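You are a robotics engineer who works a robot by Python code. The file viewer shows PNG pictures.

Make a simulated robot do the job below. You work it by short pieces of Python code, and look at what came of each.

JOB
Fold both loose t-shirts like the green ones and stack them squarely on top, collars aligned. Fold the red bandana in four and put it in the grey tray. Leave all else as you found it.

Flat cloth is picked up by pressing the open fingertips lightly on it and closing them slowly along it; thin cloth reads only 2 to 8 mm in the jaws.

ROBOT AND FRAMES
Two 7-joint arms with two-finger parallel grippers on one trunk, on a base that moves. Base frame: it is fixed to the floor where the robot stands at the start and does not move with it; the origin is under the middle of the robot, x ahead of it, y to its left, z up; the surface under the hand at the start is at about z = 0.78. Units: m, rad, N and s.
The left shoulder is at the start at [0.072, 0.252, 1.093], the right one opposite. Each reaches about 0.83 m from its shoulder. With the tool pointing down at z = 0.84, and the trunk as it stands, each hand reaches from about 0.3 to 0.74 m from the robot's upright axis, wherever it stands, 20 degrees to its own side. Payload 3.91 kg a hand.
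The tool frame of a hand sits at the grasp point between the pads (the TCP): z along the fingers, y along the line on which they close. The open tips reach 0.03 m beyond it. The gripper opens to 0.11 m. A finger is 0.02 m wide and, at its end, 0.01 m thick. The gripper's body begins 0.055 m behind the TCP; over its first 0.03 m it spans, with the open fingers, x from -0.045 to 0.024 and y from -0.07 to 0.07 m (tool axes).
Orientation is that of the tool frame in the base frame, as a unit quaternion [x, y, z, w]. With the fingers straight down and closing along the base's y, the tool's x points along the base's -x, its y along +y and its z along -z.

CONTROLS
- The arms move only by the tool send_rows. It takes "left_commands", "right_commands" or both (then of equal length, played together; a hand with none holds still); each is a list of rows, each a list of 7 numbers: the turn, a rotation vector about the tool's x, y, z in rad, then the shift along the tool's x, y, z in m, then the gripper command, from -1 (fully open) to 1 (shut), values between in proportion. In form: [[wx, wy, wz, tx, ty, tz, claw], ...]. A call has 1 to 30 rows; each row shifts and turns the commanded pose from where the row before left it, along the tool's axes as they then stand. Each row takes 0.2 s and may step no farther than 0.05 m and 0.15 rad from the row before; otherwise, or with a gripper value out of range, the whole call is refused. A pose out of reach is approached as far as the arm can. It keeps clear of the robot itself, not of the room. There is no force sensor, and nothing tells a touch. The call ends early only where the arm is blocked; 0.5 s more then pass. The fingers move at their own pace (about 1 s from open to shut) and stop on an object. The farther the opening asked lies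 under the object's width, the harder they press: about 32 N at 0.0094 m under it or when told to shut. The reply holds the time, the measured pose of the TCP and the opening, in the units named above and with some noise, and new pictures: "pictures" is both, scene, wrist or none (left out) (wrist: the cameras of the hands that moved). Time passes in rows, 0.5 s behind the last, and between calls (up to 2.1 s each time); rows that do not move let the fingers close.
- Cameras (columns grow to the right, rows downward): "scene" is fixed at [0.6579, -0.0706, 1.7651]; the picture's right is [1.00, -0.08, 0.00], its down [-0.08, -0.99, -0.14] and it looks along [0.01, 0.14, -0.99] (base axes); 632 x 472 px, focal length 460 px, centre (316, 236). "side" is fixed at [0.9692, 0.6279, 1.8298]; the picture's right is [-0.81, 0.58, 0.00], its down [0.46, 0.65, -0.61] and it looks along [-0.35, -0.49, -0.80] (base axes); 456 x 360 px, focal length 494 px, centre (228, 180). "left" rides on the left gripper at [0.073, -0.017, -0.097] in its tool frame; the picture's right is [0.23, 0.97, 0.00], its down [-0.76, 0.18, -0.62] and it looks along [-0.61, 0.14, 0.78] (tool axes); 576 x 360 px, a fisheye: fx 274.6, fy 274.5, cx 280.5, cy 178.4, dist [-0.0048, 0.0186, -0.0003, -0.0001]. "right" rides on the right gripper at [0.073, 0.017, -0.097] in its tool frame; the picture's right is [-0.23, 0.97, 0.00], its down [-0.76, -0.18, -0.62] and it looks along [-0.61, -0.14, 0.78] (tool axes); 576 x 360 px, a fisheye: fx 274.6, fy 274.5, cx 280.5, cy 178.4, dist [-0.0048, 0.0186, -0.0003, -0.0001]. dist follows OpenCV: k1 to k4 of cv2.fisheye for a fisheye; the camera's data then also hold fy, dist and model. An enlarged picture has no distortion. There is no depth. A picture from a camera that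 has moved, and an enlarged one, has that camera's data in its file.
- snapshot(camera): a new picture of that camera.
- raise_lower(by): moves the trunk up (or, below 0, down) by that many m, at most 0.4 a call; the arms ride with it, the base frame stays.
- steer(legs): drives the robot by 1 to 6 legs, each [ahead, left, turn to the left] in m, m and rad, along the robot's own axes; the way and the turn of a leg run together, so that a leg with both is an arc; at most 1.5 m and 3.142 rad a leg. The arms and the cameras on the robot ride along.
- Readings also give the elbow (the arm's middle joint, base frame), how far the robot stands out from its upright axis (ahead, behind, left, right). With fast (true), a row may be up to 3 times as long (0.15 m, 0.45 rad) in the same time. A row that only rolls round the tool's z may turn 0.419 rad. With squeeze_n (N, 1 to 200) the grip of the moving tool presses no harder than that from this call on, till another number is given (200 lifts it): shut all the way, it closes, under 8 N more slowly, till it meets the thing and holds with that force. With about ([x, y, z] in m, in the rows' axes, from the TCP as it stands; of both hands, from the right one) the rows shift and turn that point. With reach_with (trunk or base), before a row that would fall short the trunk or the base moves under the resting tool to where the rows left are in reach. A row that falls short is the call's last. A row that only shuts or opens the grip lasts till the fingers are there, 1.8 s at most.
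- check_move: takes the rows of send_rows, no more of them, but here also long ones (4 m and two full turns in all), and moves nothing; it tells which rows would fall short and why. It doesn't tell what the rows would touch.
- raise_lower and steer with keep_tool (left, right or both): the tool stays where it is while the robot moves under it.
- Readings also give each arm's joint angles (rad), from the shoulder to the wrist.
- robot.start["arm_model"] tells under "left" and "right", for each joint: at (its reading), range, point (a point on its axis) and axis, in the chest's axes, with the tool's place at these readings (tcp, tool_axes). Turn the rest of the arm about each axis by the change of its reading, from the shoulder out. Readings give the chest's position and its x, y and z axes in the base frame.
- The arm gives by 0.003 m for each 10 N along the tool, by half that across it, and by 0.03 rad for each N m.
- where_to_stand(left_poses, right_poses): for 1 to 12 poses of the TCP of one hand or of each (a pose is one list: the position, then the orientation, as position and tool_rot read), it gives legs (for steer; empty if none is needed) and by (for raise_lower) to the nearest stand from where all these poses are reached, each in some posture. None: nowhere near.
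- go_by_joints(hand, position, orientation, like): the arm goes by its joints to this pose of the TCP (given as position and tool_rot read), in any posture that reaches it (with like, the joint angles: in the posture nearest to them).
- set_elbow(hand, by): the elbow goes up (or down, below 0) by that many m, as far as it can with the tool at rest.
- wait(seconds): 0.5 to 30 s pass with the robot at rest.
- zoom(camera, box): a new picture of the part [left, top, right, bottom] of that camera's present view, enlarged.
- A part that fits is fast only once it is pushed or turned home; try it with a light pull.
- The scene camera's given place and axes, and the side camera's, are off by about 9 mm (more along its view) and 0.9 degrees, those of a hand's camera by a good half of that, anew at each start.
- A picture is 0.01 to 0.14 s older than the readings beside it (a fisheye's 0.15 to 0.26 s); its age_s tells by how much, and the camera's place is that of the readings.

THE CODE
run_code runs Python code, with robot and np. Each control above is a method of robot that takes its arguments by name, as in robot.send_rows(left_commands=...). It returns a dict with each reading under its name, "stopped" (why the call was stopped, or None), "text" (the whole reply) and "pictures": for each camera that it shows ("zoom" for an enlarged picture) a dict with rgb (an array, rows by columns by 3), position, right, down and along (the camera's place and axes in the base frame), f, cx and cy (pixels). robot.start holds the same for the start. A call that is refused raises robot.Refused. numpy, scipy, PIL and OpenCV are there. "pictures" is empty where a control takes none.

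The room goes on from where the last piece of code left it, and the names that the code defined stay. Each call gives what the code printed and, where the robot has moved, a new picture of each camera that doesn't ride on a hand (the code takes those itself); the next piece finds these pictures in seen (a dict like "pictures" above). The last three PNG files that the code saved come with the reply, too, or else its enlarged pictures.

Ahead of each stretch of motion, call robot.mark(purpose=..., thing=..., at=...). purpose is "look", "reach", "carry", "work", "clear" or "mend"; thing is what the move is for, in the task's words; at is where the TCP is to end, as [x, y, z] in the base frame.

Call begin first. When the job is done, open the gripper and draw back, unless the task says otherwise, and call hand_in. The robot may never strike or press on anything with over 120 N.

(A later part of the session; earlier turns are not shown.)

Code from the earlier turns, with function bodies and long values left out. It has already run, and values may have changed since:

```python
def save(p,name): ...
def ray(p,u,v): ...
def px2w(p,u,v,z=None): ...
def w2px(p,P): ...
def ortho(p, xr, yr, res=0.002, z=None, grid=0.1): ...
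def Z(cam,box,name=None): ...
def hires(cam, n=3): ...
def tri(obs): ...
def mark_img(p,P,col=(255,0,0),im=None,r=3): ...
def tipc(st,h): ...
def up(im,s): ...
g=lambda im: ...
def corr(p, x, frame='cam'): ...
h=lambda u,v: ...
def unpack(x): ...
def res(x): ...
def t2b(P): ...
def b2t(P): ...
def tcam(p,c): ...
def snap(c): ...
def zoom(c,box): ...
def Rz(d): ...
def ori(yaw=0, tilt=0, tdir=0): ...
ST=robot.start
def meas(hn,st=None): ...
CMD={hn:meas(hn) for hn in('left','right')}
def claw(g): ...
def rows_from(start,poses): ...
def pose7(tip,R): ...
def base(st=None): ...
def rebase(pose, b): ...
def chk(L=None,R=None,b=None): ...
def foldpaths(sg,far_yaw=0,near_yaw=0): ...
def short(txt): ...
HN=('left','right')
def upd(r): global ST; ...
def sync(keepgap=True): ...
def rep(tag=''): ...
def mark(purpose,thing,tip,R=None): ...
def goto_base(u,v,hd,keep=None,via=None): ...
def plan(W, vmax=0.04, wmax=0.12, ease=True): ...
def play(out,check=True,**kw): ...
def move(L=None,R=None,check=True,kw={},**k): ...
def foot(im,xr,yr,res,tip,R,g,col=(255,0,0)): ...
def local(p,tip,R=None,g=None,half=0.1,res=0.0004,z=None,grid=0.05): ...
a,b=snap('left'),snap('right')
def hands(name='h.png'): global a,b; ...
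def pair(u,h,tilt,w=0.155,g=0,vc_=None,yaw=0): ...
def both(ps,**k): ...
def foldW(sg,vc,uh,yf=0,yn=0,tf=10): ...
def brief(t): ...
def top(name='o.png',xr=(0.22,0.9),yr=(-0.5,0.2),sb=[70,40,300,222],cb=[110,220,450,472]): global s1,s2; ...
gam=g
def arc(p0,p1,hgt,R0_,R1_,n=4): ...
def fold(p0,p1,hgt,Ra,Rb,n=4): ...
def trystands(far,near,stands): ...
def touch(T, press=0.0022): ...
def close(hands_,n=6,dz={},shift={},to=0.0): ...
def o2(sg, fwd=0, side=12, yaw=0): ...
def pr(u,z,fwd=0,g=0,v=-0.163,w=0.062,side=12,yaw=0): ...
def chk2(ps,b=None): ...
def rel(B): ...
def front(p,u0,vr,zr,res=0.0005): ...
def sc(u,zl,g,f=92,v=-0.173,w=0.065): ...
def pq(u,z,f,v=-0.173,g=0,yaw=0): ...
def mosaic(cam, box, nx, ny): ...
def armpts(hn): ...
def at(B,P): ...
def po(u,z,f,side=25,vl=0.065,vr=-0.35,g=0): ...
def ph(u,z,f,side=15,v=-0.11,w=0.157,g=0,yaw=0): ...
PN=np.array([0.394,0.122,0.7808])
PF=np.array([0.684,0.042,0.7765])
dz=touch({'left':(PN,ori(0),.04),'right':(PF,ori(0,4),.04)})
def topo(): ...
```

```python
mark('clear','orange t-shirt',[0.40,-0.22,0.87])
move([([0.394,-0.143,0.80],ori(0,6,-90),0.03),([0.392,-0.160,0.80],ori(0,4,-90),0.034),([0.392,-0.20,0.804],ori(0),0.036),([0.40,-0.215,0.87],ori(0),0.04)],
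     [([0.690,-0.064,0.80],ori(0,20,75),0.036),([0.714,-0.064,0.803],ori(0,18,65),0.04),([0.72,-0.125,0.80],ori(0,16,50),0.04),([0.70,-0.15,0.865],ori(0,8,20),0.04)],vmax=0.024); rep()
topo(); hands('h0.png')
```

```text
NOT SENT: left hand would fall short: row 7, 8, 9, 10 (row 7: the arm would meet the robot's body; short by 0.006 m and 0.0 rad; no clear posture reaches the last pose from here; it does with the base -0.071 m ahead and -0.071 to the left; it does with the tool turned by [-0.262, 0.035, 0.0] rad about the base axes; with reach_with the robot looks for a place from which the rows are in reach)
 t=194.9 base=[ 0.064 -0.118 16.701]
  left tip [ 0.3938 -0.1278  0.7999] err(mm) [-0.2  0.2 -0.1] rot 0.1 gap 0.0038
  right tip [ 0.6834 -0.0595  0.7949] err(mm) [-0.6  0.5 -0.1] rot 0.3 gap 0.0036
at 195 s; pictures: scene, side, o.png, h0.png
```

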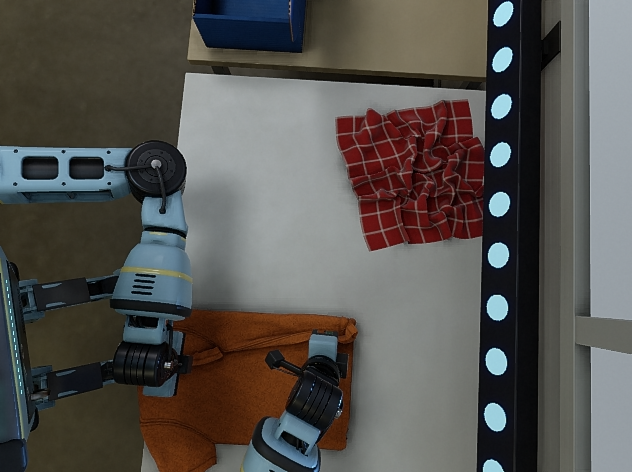

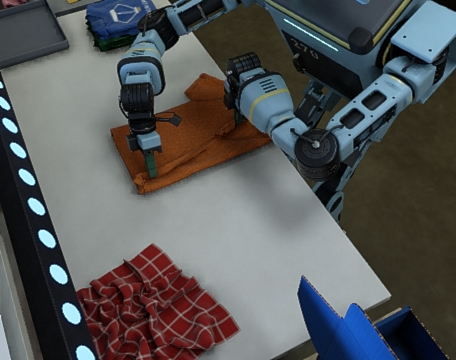

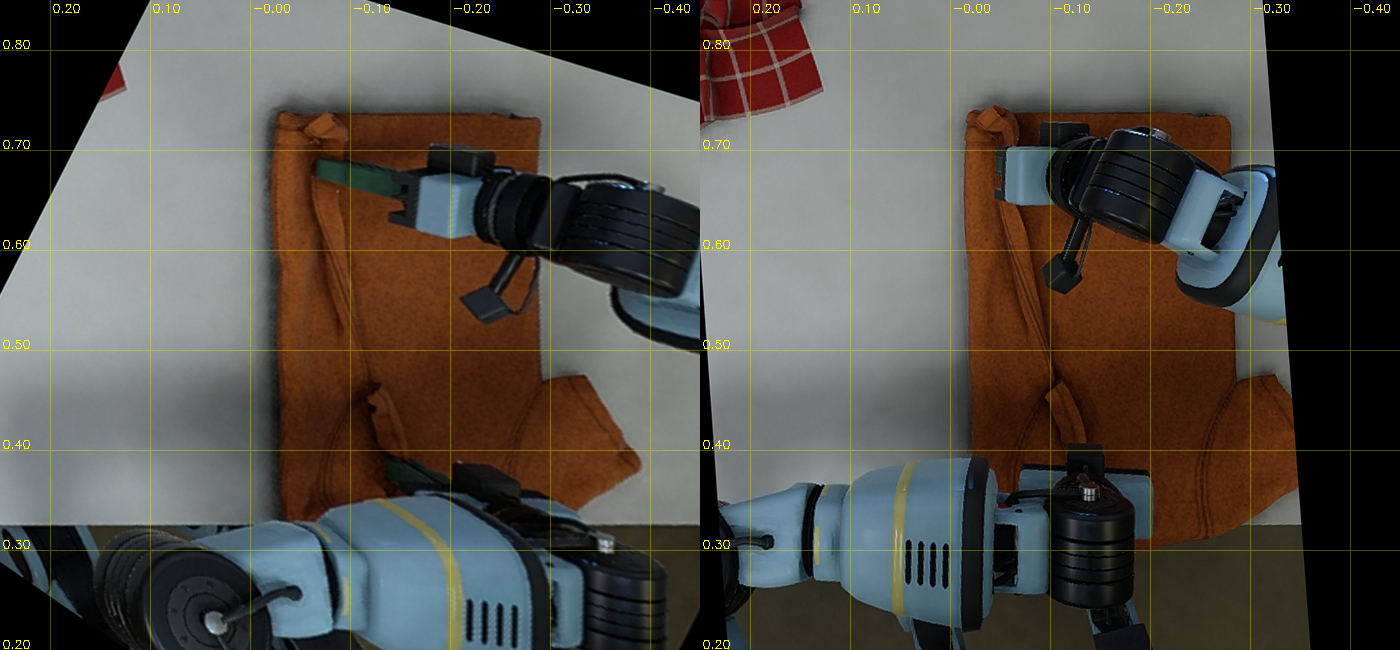

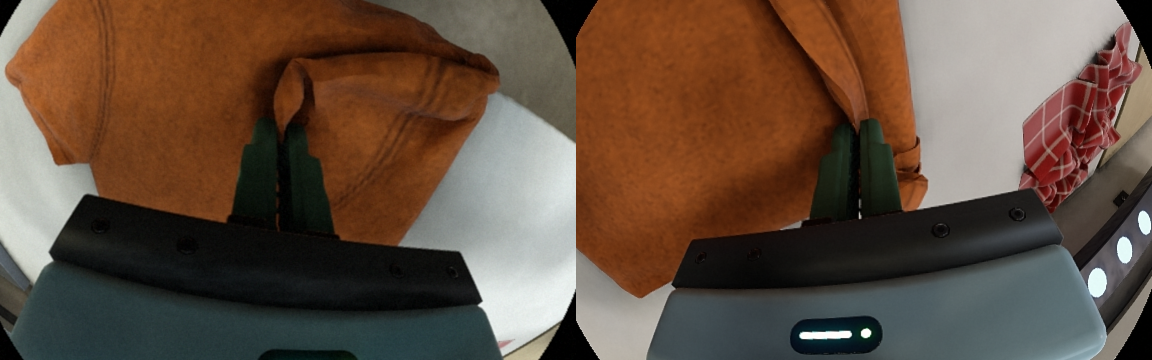

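```python
move([([0.394,-0.143,0.80],ori(0,8,-90),0.03),([0.392,-0.160,0.801],ori(0,9,-90),0.034),([0.392,-0.195,0.805],ori(0,12,-90),0.036),([0.40,-0.20,0.87],ori(0,12,-90),0.04)],
     [([0.690,-0.064,0.80],ori(0,20,75),0.036),([0.714,-0.064,0.803],ori(0,18,65),0.04),([0.72,-0.125,0.80],ori(0,16,50),0.04),([0.70,-0.15,0.865],ori(0,8,20),0.04)],vmax=0.024); rep()
topo(); hands('h0.png')
```

```text
t=197.6 base=[ 0.064 -0.118 16.701]
  left tip [ 0.3993 -0.1999  0.8707] err(mm) [-0.7  0.1  0.7] rot 0.2 gap 0.0397
  right tip [ 0.6992 -0.1499  0.865 ] err(mm) [-0.8  0.1 -0. ] rot 0.3 gap 0.0397
at 198 s; pictures: scene, side, o.png, h0.png
```

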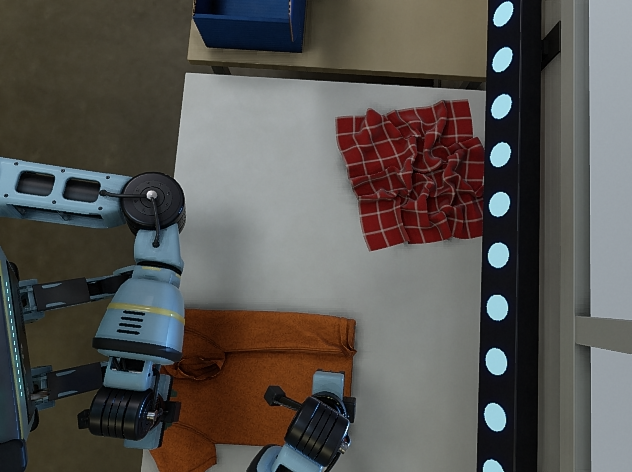

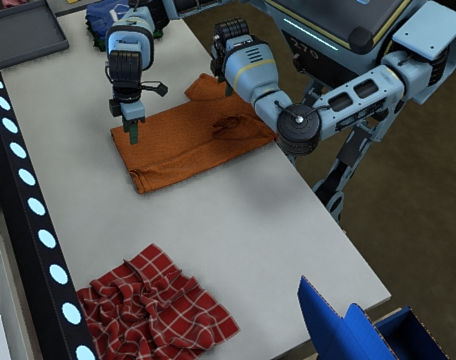

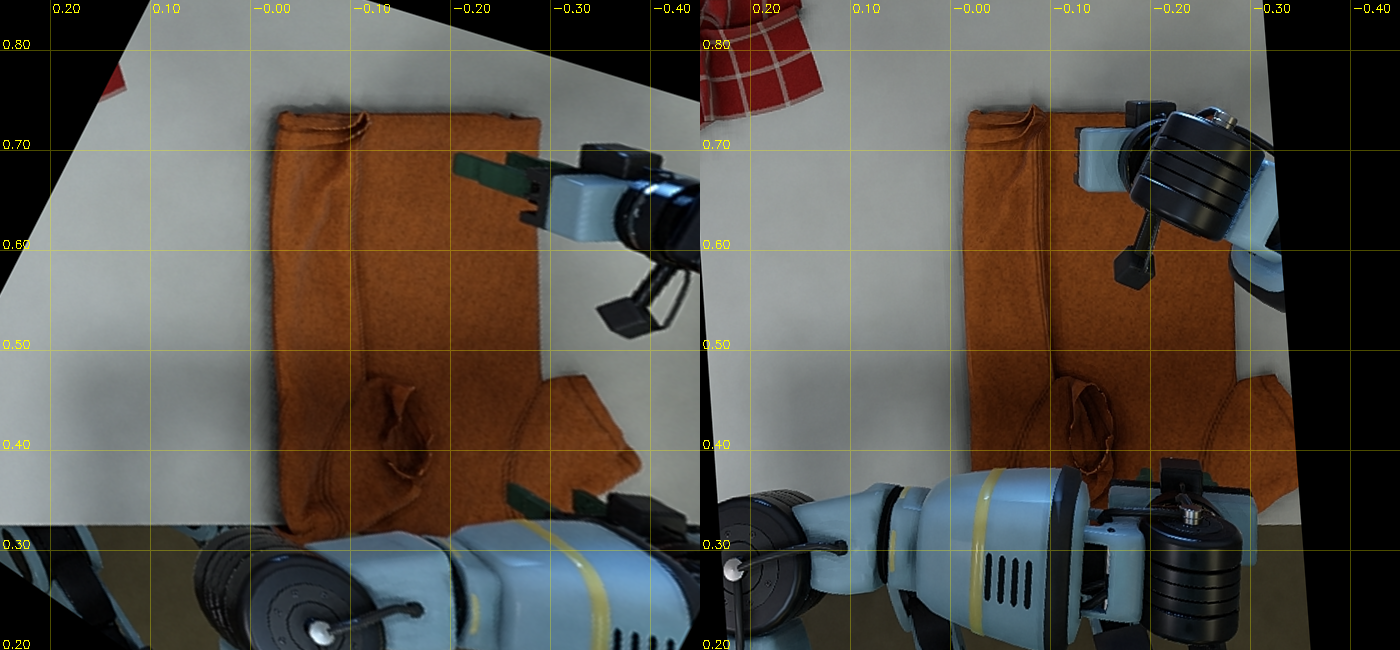

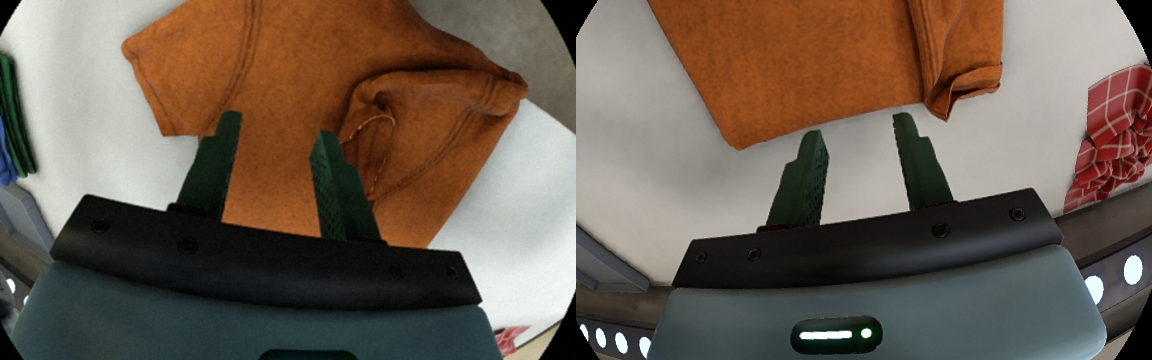

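```python
z1=zoom('side',[200,95,290,165]); za=zoom('left',[320,60,460,200])
save(up(gam(z1['rgb']),2),'s.png'); save(gam(za['rgb']),'h.png')
PN=np.array([0.388,-0.362,0.7808]); PF=np.array([0.684,-0.259,0.7765])
far=fold(PF,[0.684,-0.166,0.795],0.036,ori(0,4),ori(0,15,-60))+[([0.72,-0.11,0.80],ori(0,14,-30),.04)]
near=fold(PN,[0.388,-0.07,0.805],0.10,ori(0),ori(0,25,-90))+[([0.39,-0.02,0.82],ori(0,15,-90),.04)]
for B in[(0.06,-0.29,17),(0.06,-0.31,17)]:
    print(B,brief(chk([rel(B)[0]]+near,[rel(B)[1]]+far,b=B)), at(B,armpts('right')[0]))
```

```text
(0.06, -0.29, 17) every row is in reach [ 0.5154 -0.5929  1.0251]
(0.06, -0.31, 17) right : row 8 (row 8: the arm would meet the robot's body; short by 0.024 m and 0.052 rad [ 0.5154 -0.6129  1.0251]
at 198 s; pictures: scene, side, s.png, h.png
```

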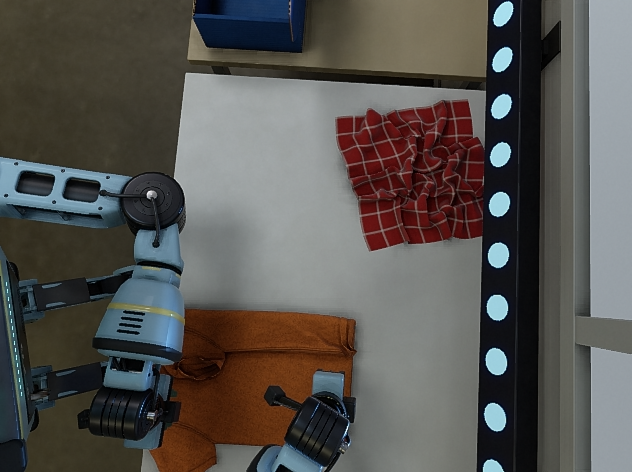

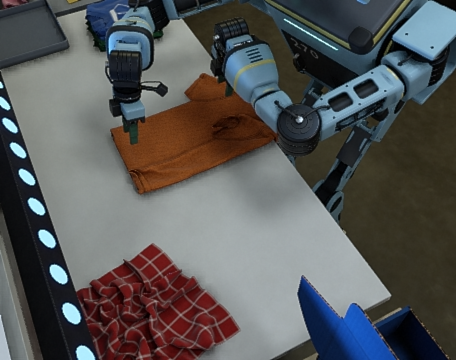

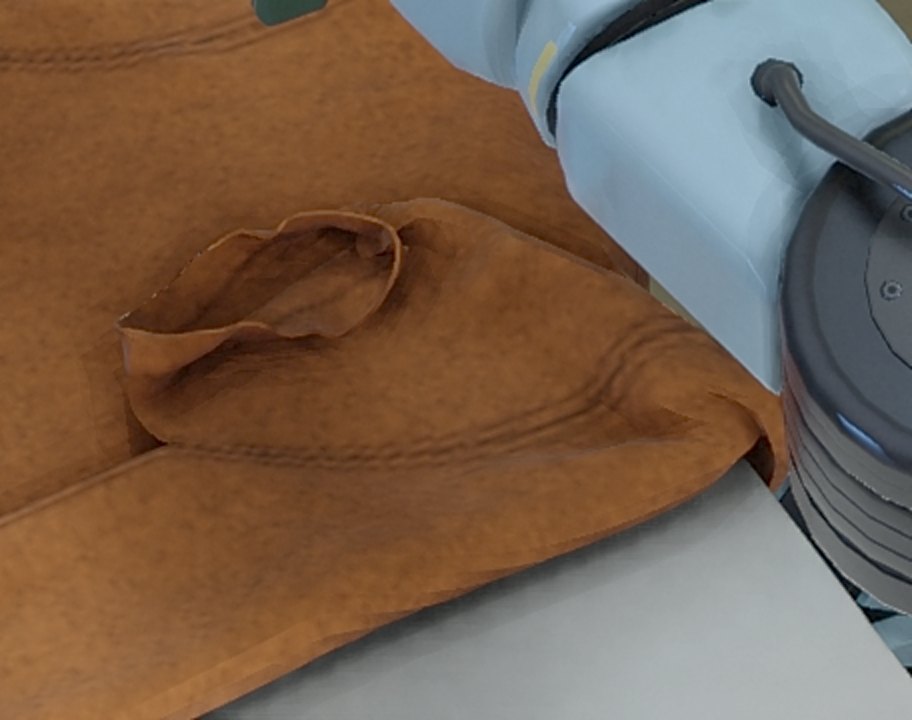

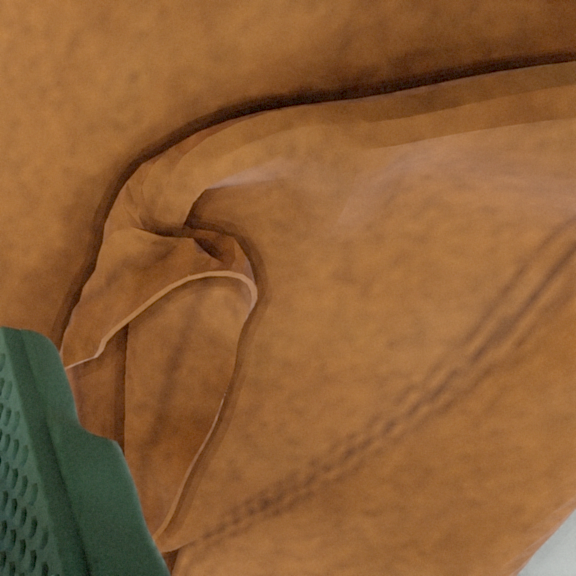

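```python
mark('work','orange t-shirt left cuff',[0.405,-0.20,0.80])
move([([0.408,-0.11,0.85],ori(0,10,-90),.02),([0.410,-0.075,0.815],ori(0,8,-90),.012),([0.410,-0.10,0.800],ori(0,8,-90),.012),([0.405,-0.195,0.798],ori(0,12,-90),.012),([0.40,-0.205,0.855],ori(0,12,-90),.04)],vmax=0.026); rep()
z1=zoom('side',[200,90,290,160]); save(up(gam(z1['rgb']),2),'s.png'); hands('h0.png')
```

```text
t=200.9 base=[ 0.064 -0.118 16.701]
  left tip [ 0.3994 -0.2045  0.8551] err(mm) [-0.6  0.5  0.1] rot 0.2 gap 0.0396
  right tip [ 0.6994 -0.1498  0.8649] err(mm) [-0.6  0.2 -0.1] rot 0.3 gap 0.0397
at 201 s; pictures: scene, side, s.png, h0.png
```

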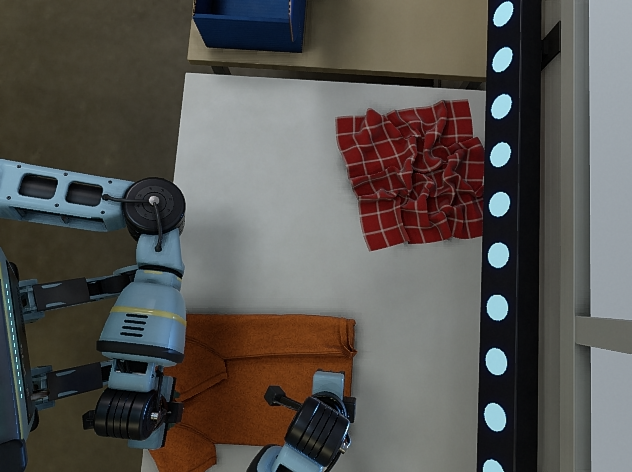

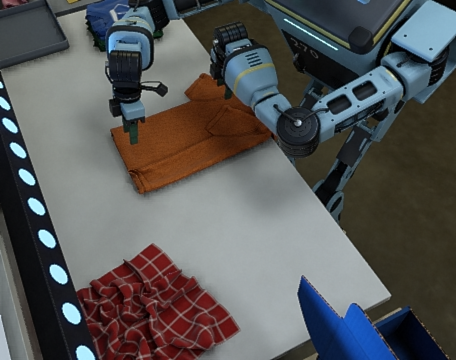

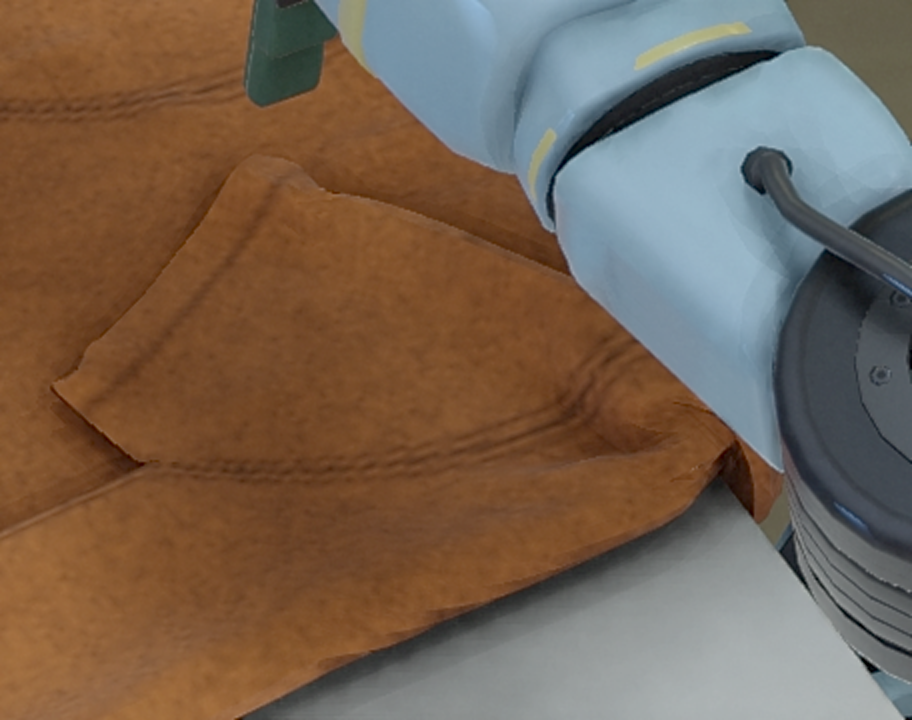

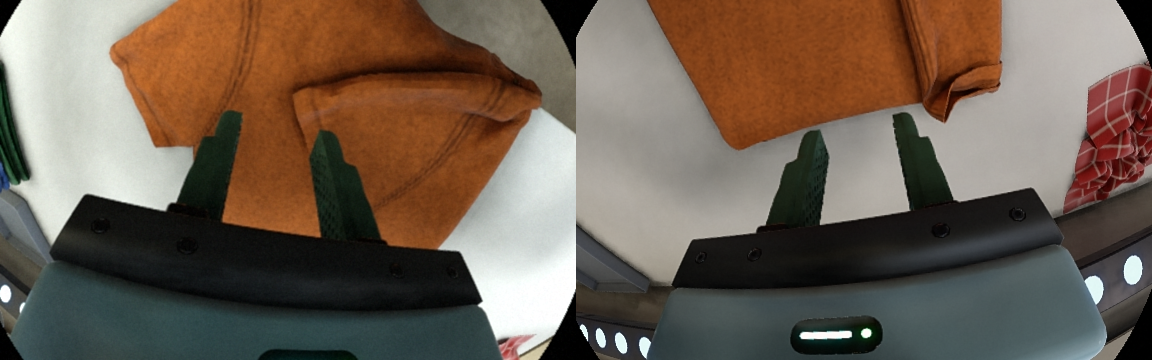

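```python
mark('reach','orange t-shirt right sleeve and side',PN)
goto_base(0.06,-0.285,17)
move([(PN+[0,0,.04],ori(0),.04)],[(PF+[0,0,.04],ori(0,4),.04)]); rep()
hands('h0.png'); topo()
save(np.hstack([local(a,PN,ori(0),.04,z=0.788),local(b,PF,ori(0),.04,z=0.784)]),'h.png')
```

```text
t=204.1 base=[ 0.059 -0.286 17.216]
  left tip [ 0.3884 -0.363   0.8215] err(mm) [ 0.4 -1.   0.7] rot 0.2 gap 0.0396
  right tip [ 0.6842 -0.2598  0.8164] err(mm) [ 0.2 -0.8 -0.1] rot 0.2 gap 0.0397
at 204 s; pictures: scene, side, h0.png, o.png, h.png
```

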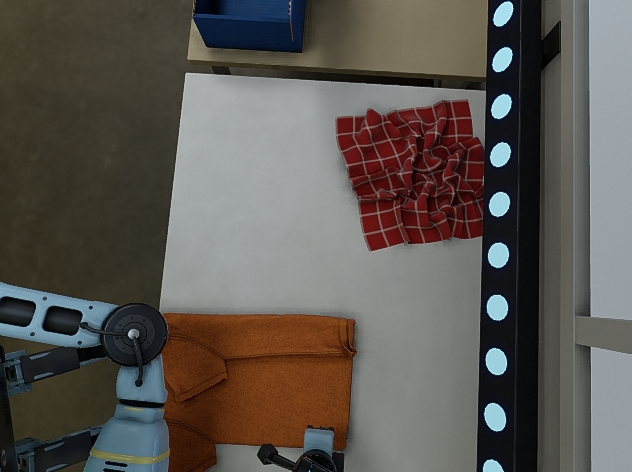

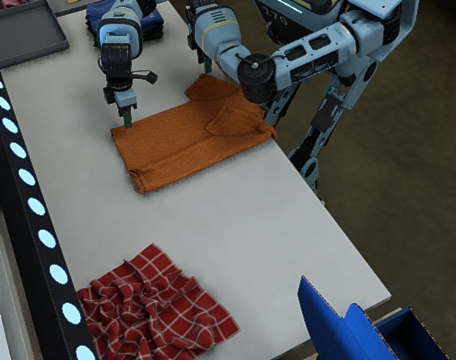

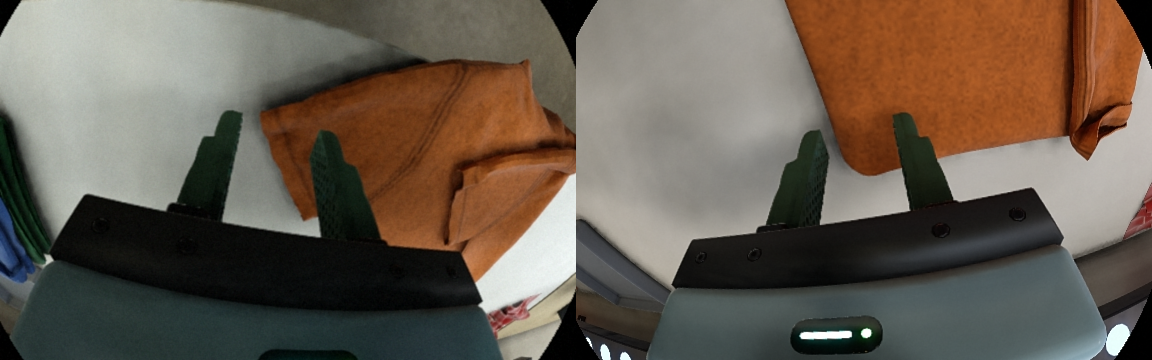

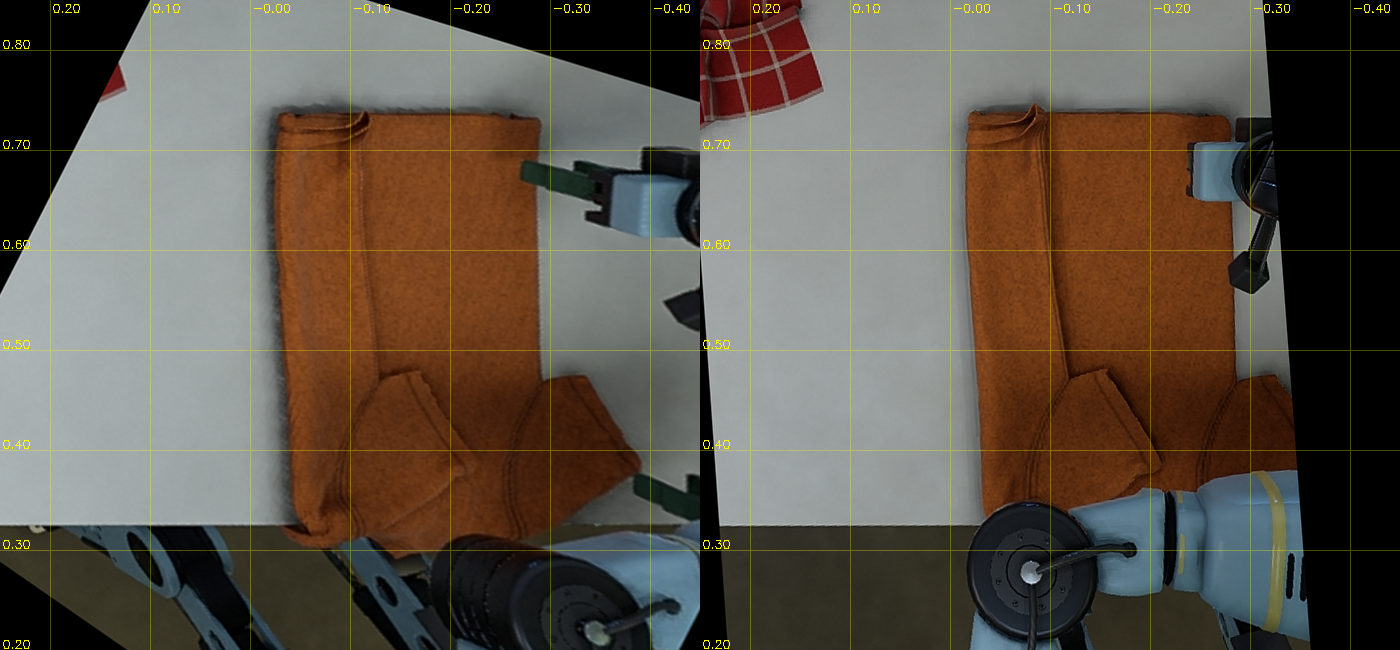

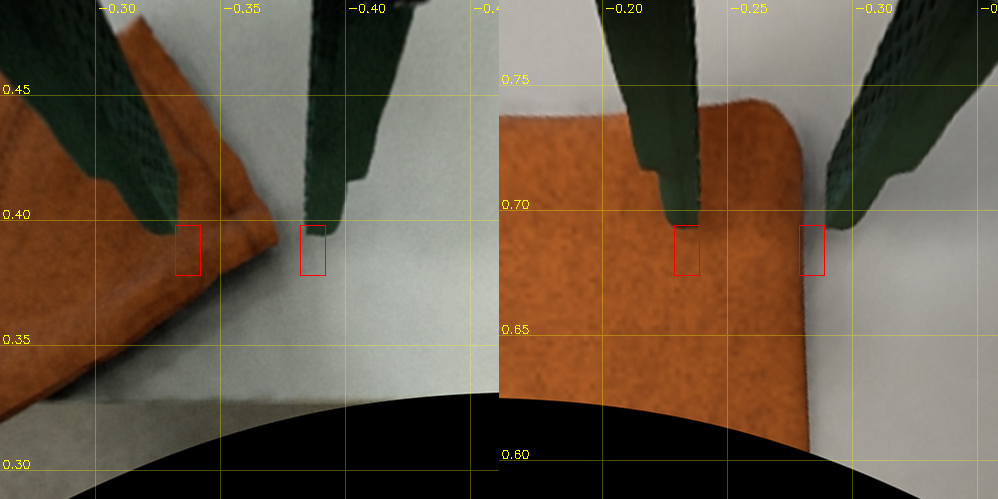

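```python
PN=np.array([0.394,-0.350,0.7808]); PF=np.array([0.690,-0.257,0.7765])
dz=touch({'left':(PN,ori(0),.04),'right':(PF,ori(0,4),.04)})
close(HN,dz=dz,shift={'left':[0,.015,0],'right':[0,.015,0]}); rep()
if min(ST['left_finger_gap'],ST['right_finger_gap'])>0.002:
    mark('work','orange t-shirt right side',[0.394,-0.103,0.803])
    nL=arc(CMD['left'][0]+[0,0,.003],[0.394,-0.106,0.803],0.085,ori(0),ori(0,32,-90),6)
    fR=arc(CMD['right'][0]+[0,0,.003],[0.690,-0.174,0.795],0.032,ori(0,4),ori(0,15,-60),6)
    move(nL,fR,vmax=0.026); rep()
    topo(); hands('h0.png')
```

```text
touch z {'left': np.float64(0.7838), 'right': np.float64(0.7794)} {'left': np.float64(0.003000300197229522), 'right': np.float64(0.0028782381918285305)}
 t=206.6 base=[ 0.059 -0.286 17.216]
  left tip [ 0.3937 -0.3375  0.7836] err(mm) [-0.3 -2.5  2.4] rot 0.2 gap 0.0031
  right tip [ 0.6903 -0.2432  0.7793] err(mm) [ 0.3 -1.2  2.5] rot 0.3 gap 0.0034
 t=209.8 base=[ 0.059 -0.286 17.216]
  left tip [ 0.3935 -0.1066  0.8025] err(mm) [-0.5 -0.6 -0.5] rot 0.3 gap 0.0031
  right tip [ 0.6905 -0.1745  0.7956] err(mm) [ 0.5 -0.5  0.6] rot 0.5 gap 0.0034
at 210 s; pictures: scene, side, o.png, h0.png
```

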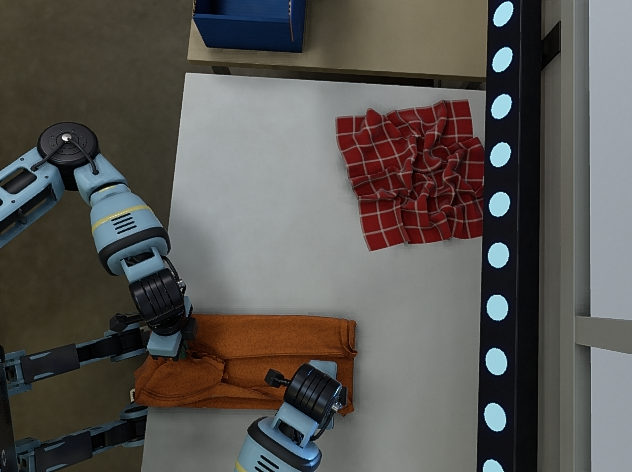

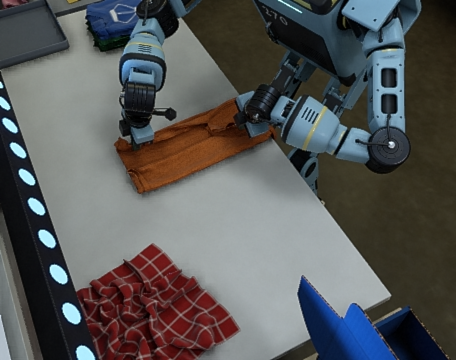

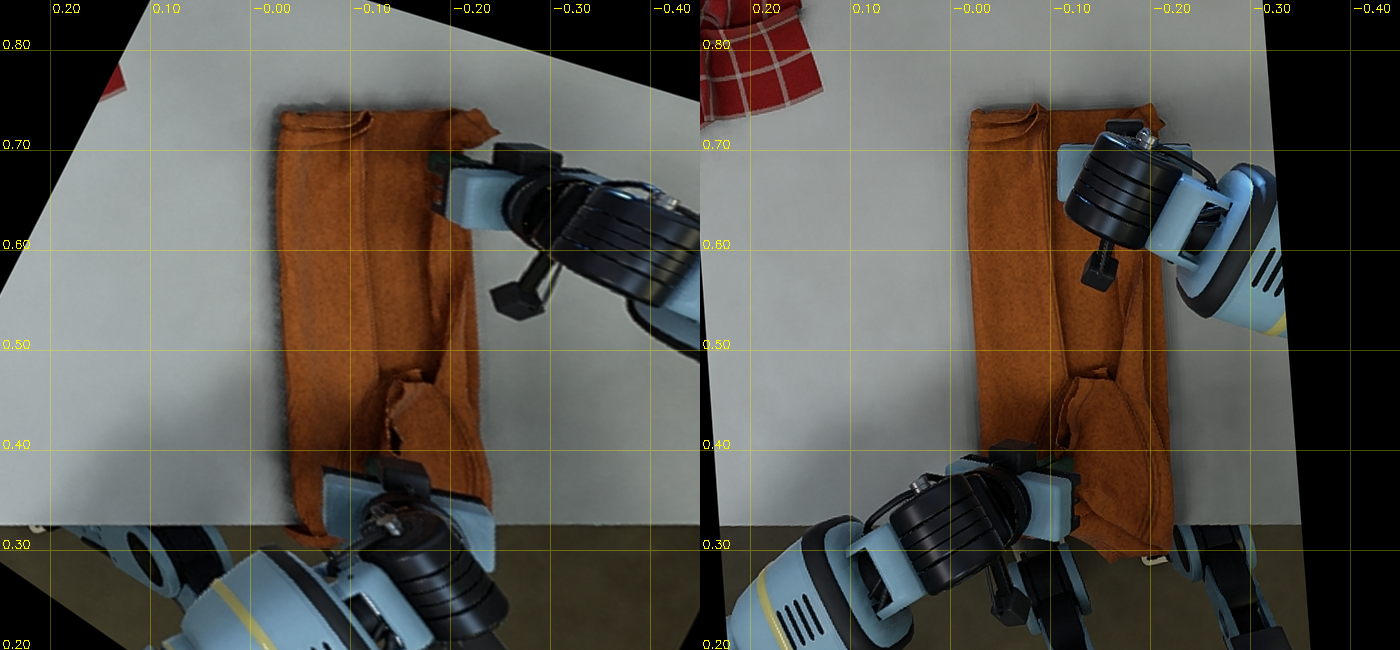

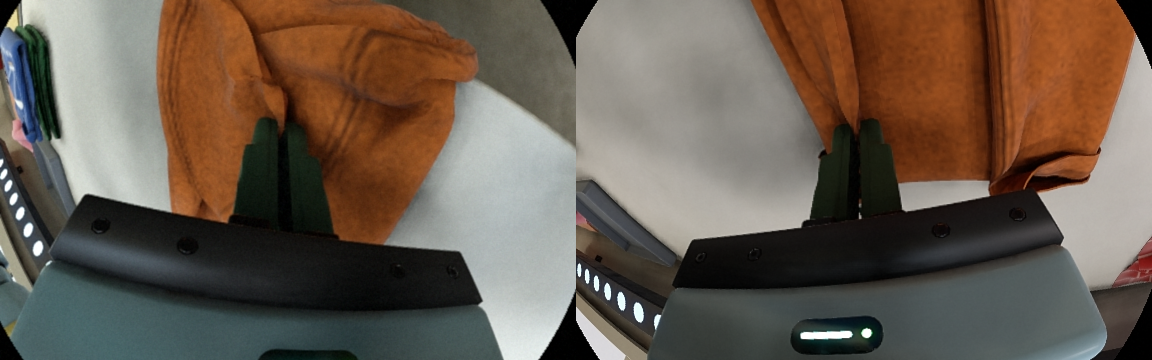

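```python
mark('clear','orange t-shirt',[0.41,-0.02,0.87])
move([([0.396,-0.096,0.804],ori(0,30,-90),0.028),([0.402,-0.080,0.804],ori(0,24,-90),0.03),([0.406,-0.035,0.804],ori(0,16,-90),0.03),([0.42,-0.01,0.87],ori(-10,10,-90),0.04)],
     [([0.693,-0.182,0.802],ori(0,14,-60),0.044),([0.718,-0.188,0.806],ori(0,14,-35),0.046),([0.720,-0.122,0.801],ori(0,15,-15),0.04),([0.70,-0.135,0.865],ori(10,12,0),0.04)],vmax=0.024); rep()
topo(); hands('h0.png')
```

```text
t=212.6 base=[ 0.059 -0.286 17.216]
  left tip [ 0.4198 -0.0108  0.8695] err(mm) [-0.2 -0.8 -0.5] rot 0.1 gap 0.0398
  right tip [ 0.7009 -0.1358  0.8655] err(mm) [ 0.9 -0.8  0.5] rot 0.4 gap 0.0400
at 213 s; pictures: scene, side, o.png, h0.png
```

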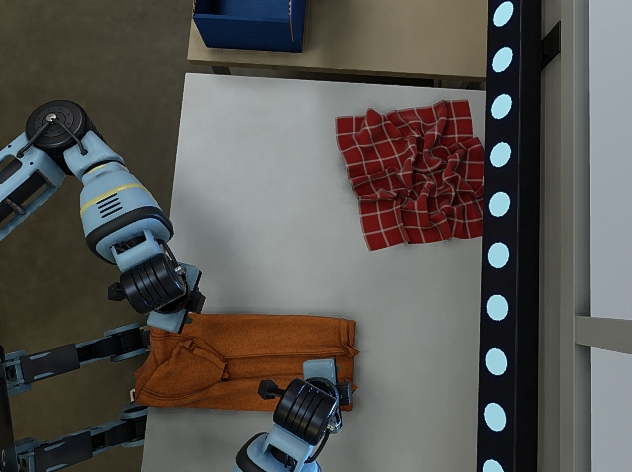

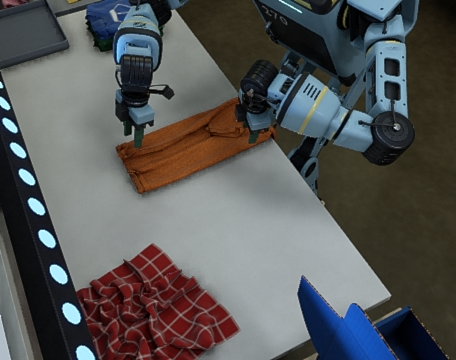

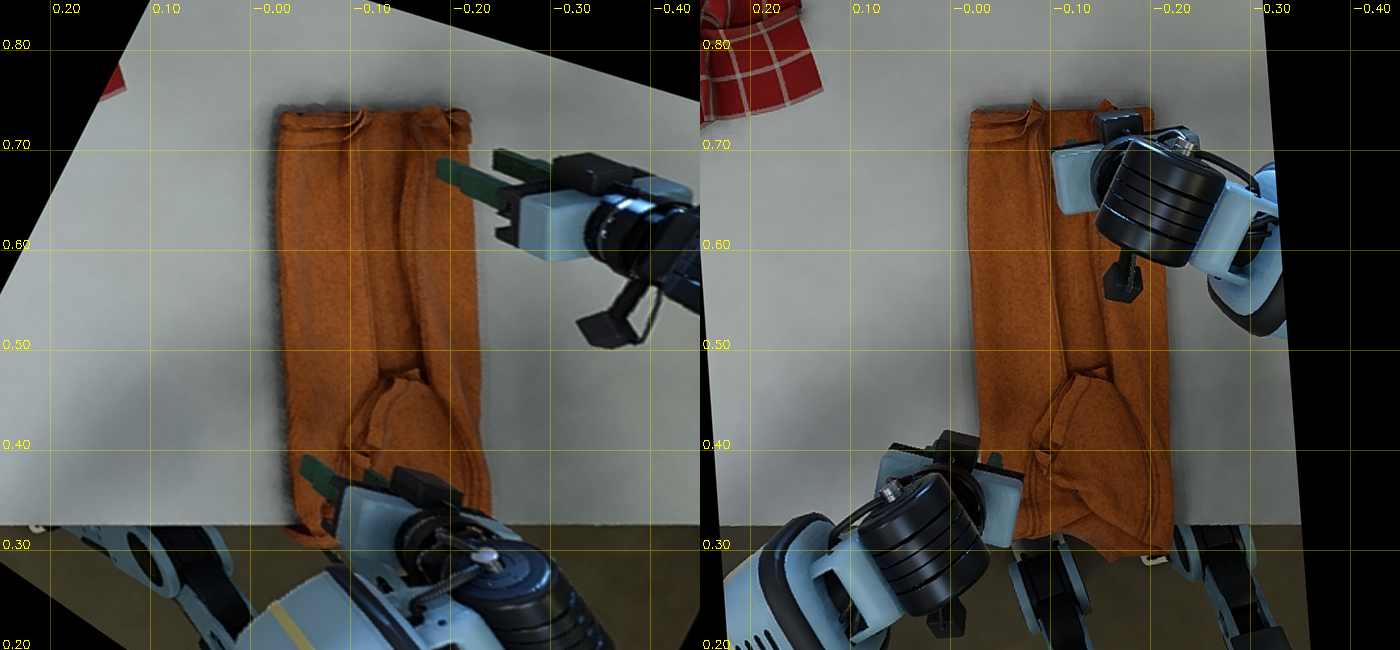

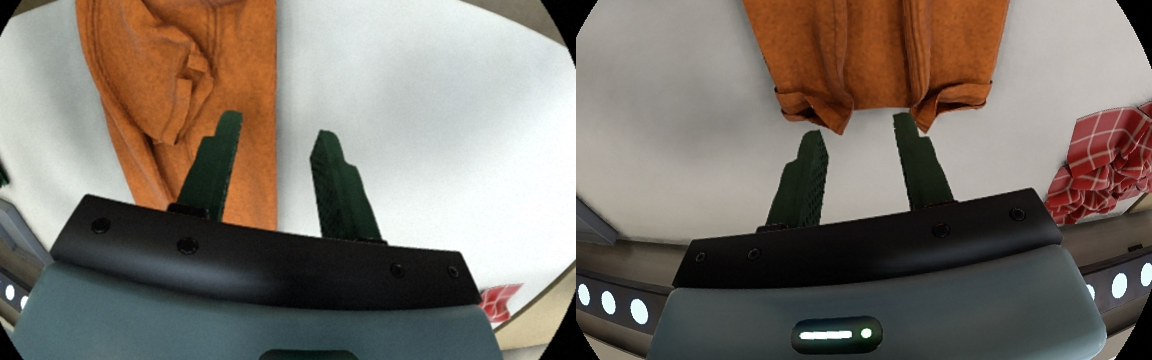

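```python
mark('reach','orange t-shirt hem',[0.72,-0.05,0.78])
goto_base(0.065,-0.118,0); rep()
Lw,Rw=pr(.719,.822,g=.046,v=-.114,yaw=2)
move([([0.63,0.0,0.875],o2(1,0,12,35),.046),Lw],[([0.715,-0.185,0.855],o2(-1,0,12,-35),.046),Rw]); rep()
hands('h0.png'); topo()
save(np.hstack([local(a,Lw[0],Lw[1],.046,z=0.792),local(b,Rw[0],Rw[1],.046,z=0.788)]),'h.png')
```

```text
t=215.0 base=[ 0.064 -0.115 -0.316]
  left tip [0.4899 0.0389 0.8691] err(mm) [0. 0. 0.] rot 0.0 gap 0.0398
  right tip [ 0.7216 -0.164   0.8654] err(mm) [0. 0. 0.] rot 0.0 gap 0.0400
 t=218.7 base=[ 0.064 -0.115 -0.316]
  left tip [ 0.7173 -0.0524  0.8263] err(mm) [ 0.4 -0.4  0.3] rot 0.3 gap 0.0461
  right tip [ 0.7207 -0.1762  0.8221] err(mm) [-0.5 -0.2  0.1] rot 0.3 gap 0.0463
at 219 s; pictures: scene, side, h0.png, o.png, h.png
```

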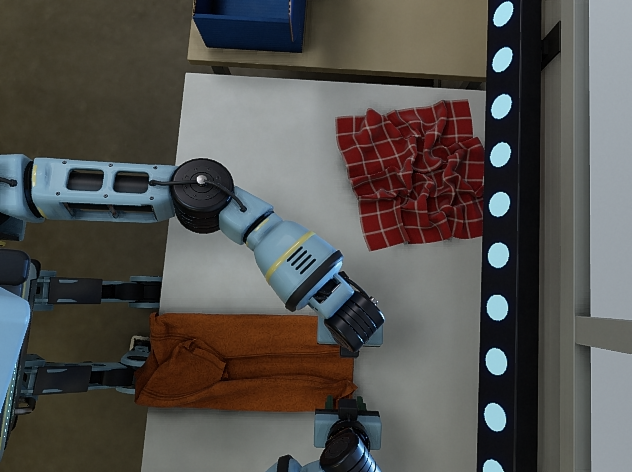

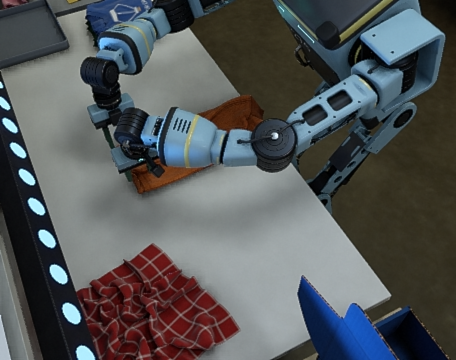

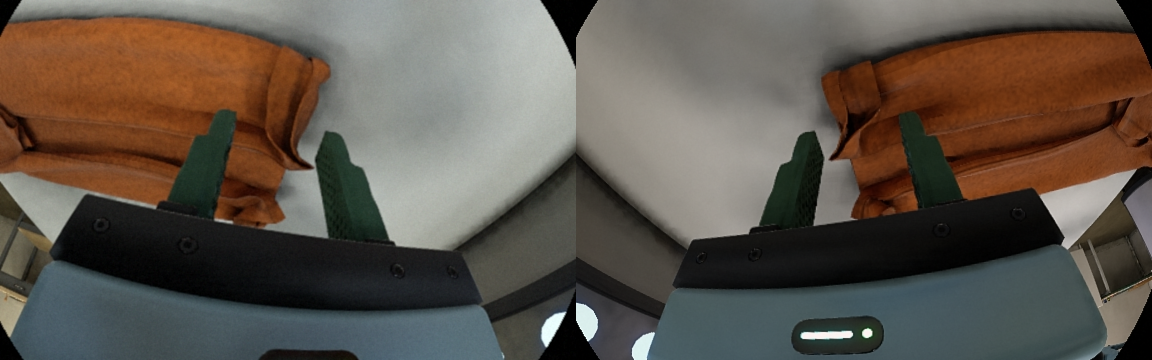

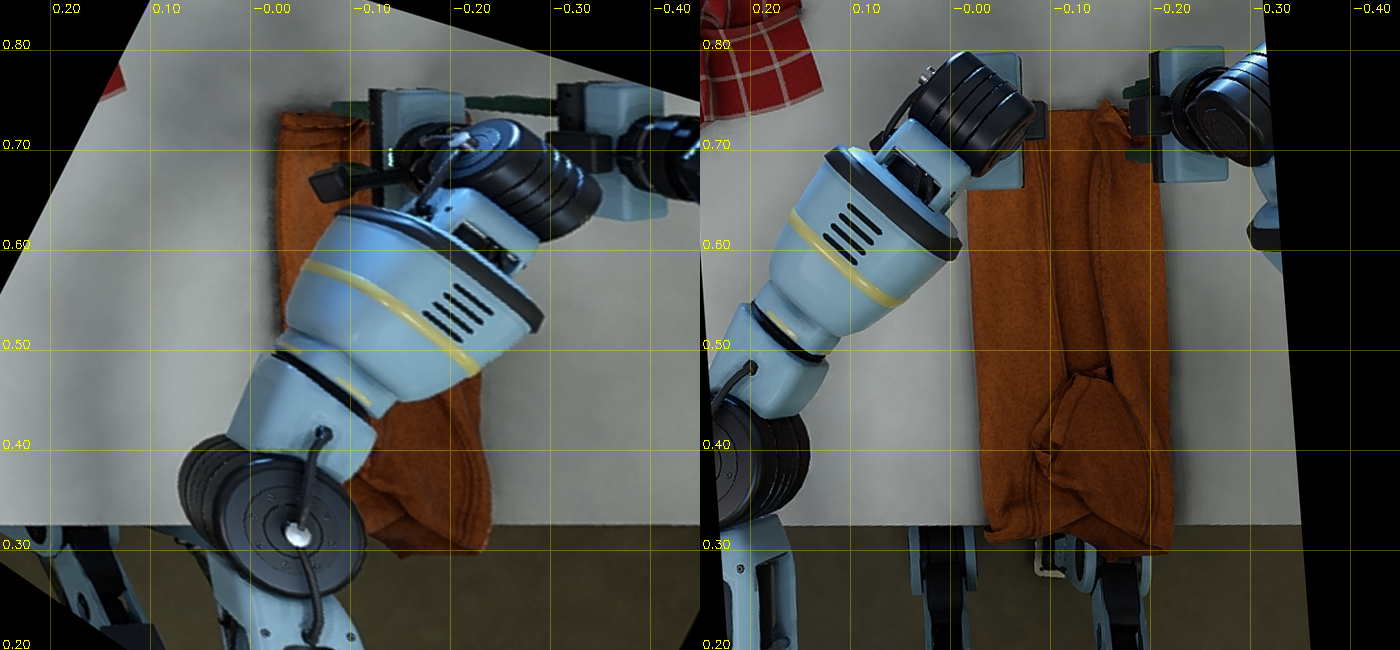

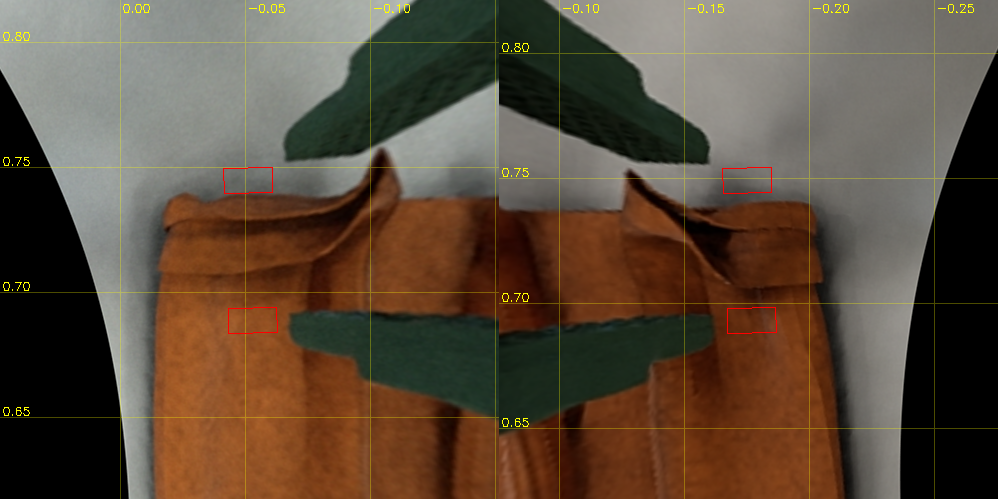

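```python
Lw,Rw=pr(.7175,.7795,g=.046,v=-.114,yaw=1)
dz=touch({'left':Lw,'right':Rw})
close(HN,dz=dz,shift={'left':[-.013,0,0],'right':[-.013,0,0]}); rep(); hands('h1.png')
if min(ST['left_finger_gap'],ST['right_finger_gap'])>0.004:
    mark('work','orange t-shirt half fold',[0.33,-0.065,0.81])
    both([pr(.685,.82,3,v=-.114,yaw=1.5),pr(.63,.88,8,v=-.116,yaw=2),pr(.575,.93,10,v=-.118,yaw=2),pr(.52,.955,10,v=-.12,yaw=2),pr(.455,.915,10,v=-.122,yaw=2)],vmax=0.028); rep()
    hands('h0.png'); topo()
```

```text
touch z {'left': np.float64(0.7877), 'right': np.float64(0.7825)} {'left': np.float64(0.004179546288914149), 'right': np.float64(0.0029688037651353083)}
 t=221.1 base=[ 0.064 -0.115 -0.316]
  left tip [ 0.7042 -0.0531  0.7881] err(mm) [ 0.8 -1.1  3. ] rot 0.3 gap 0.0070
  right tip [ 0.7055 -0.1747  0.783 ] err(mm) [-0.   1.3  3.1] rot 0.2 gap 0.0057
 t=224.4 base=[ 0.064 -0.115 -0.316]
  left tip [ 0.4525 -0.0604  0.9182] err(mm) [-0.4 -0.4 -0.8] rot 0.2 gap 0.0067
  right tip [ 0.4562 -0.1842  0.9146] err(mm) [-1.  -0.3 -0.4] rot 0.5 gap 0.0055
at 225 s; pictures: scene, side, h1.png, h0.png, o.png
```

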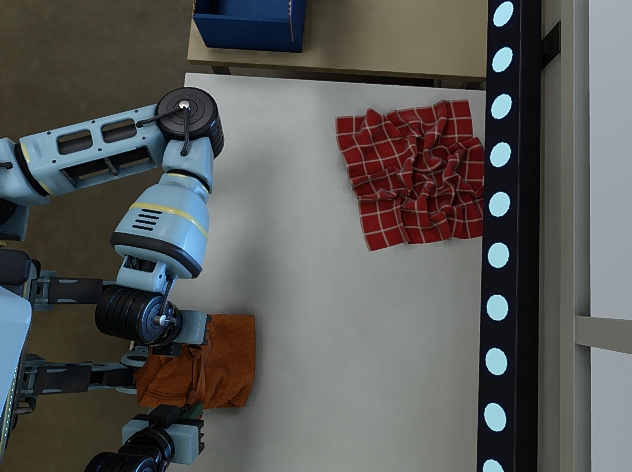

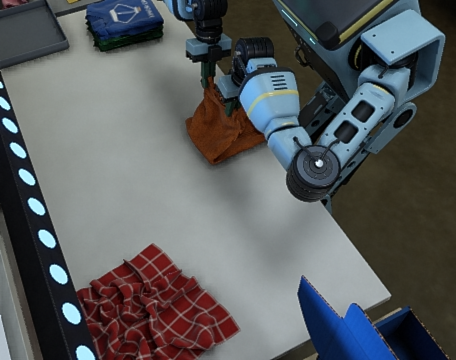

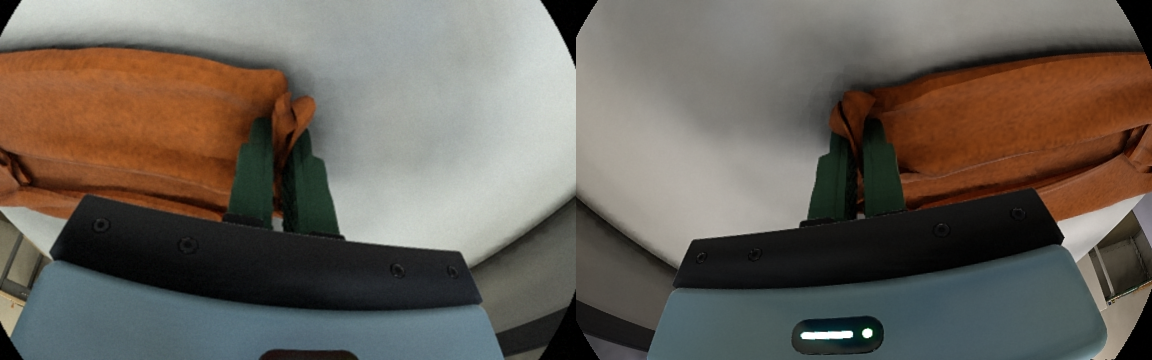

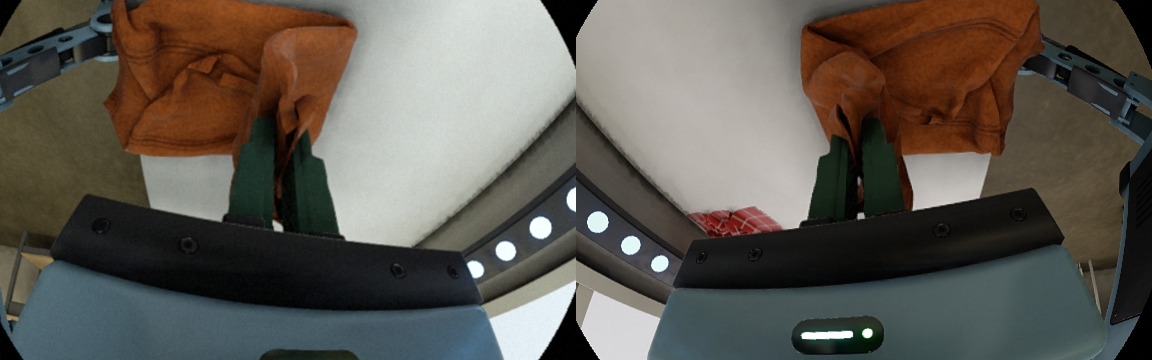

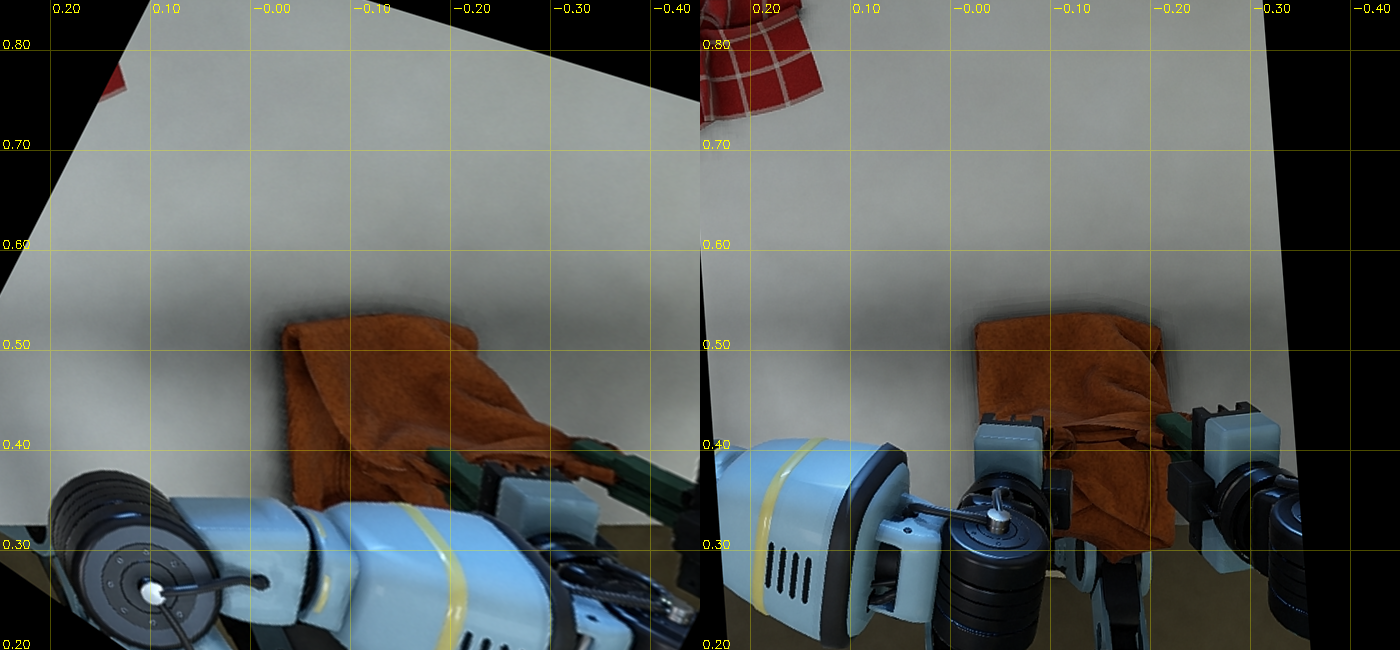

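```python
z1=zoom('side',[175,70,275,170]); z2=zoom('scene',[160,305,280,435]); zb=zoom('right',[200,0,380,200]); za=zoom('left',[210,0,390,200])
save(np.hstack([up(gam(z1['rgb']),1.5)[:472],gam(z2['rgb'])]),'s.png'); save(np.hstack([gam(za['rgb']),gam(zb['rgb'])]),'h.png')
```

```text
at 225 s; pictures: s.png, h.png
```

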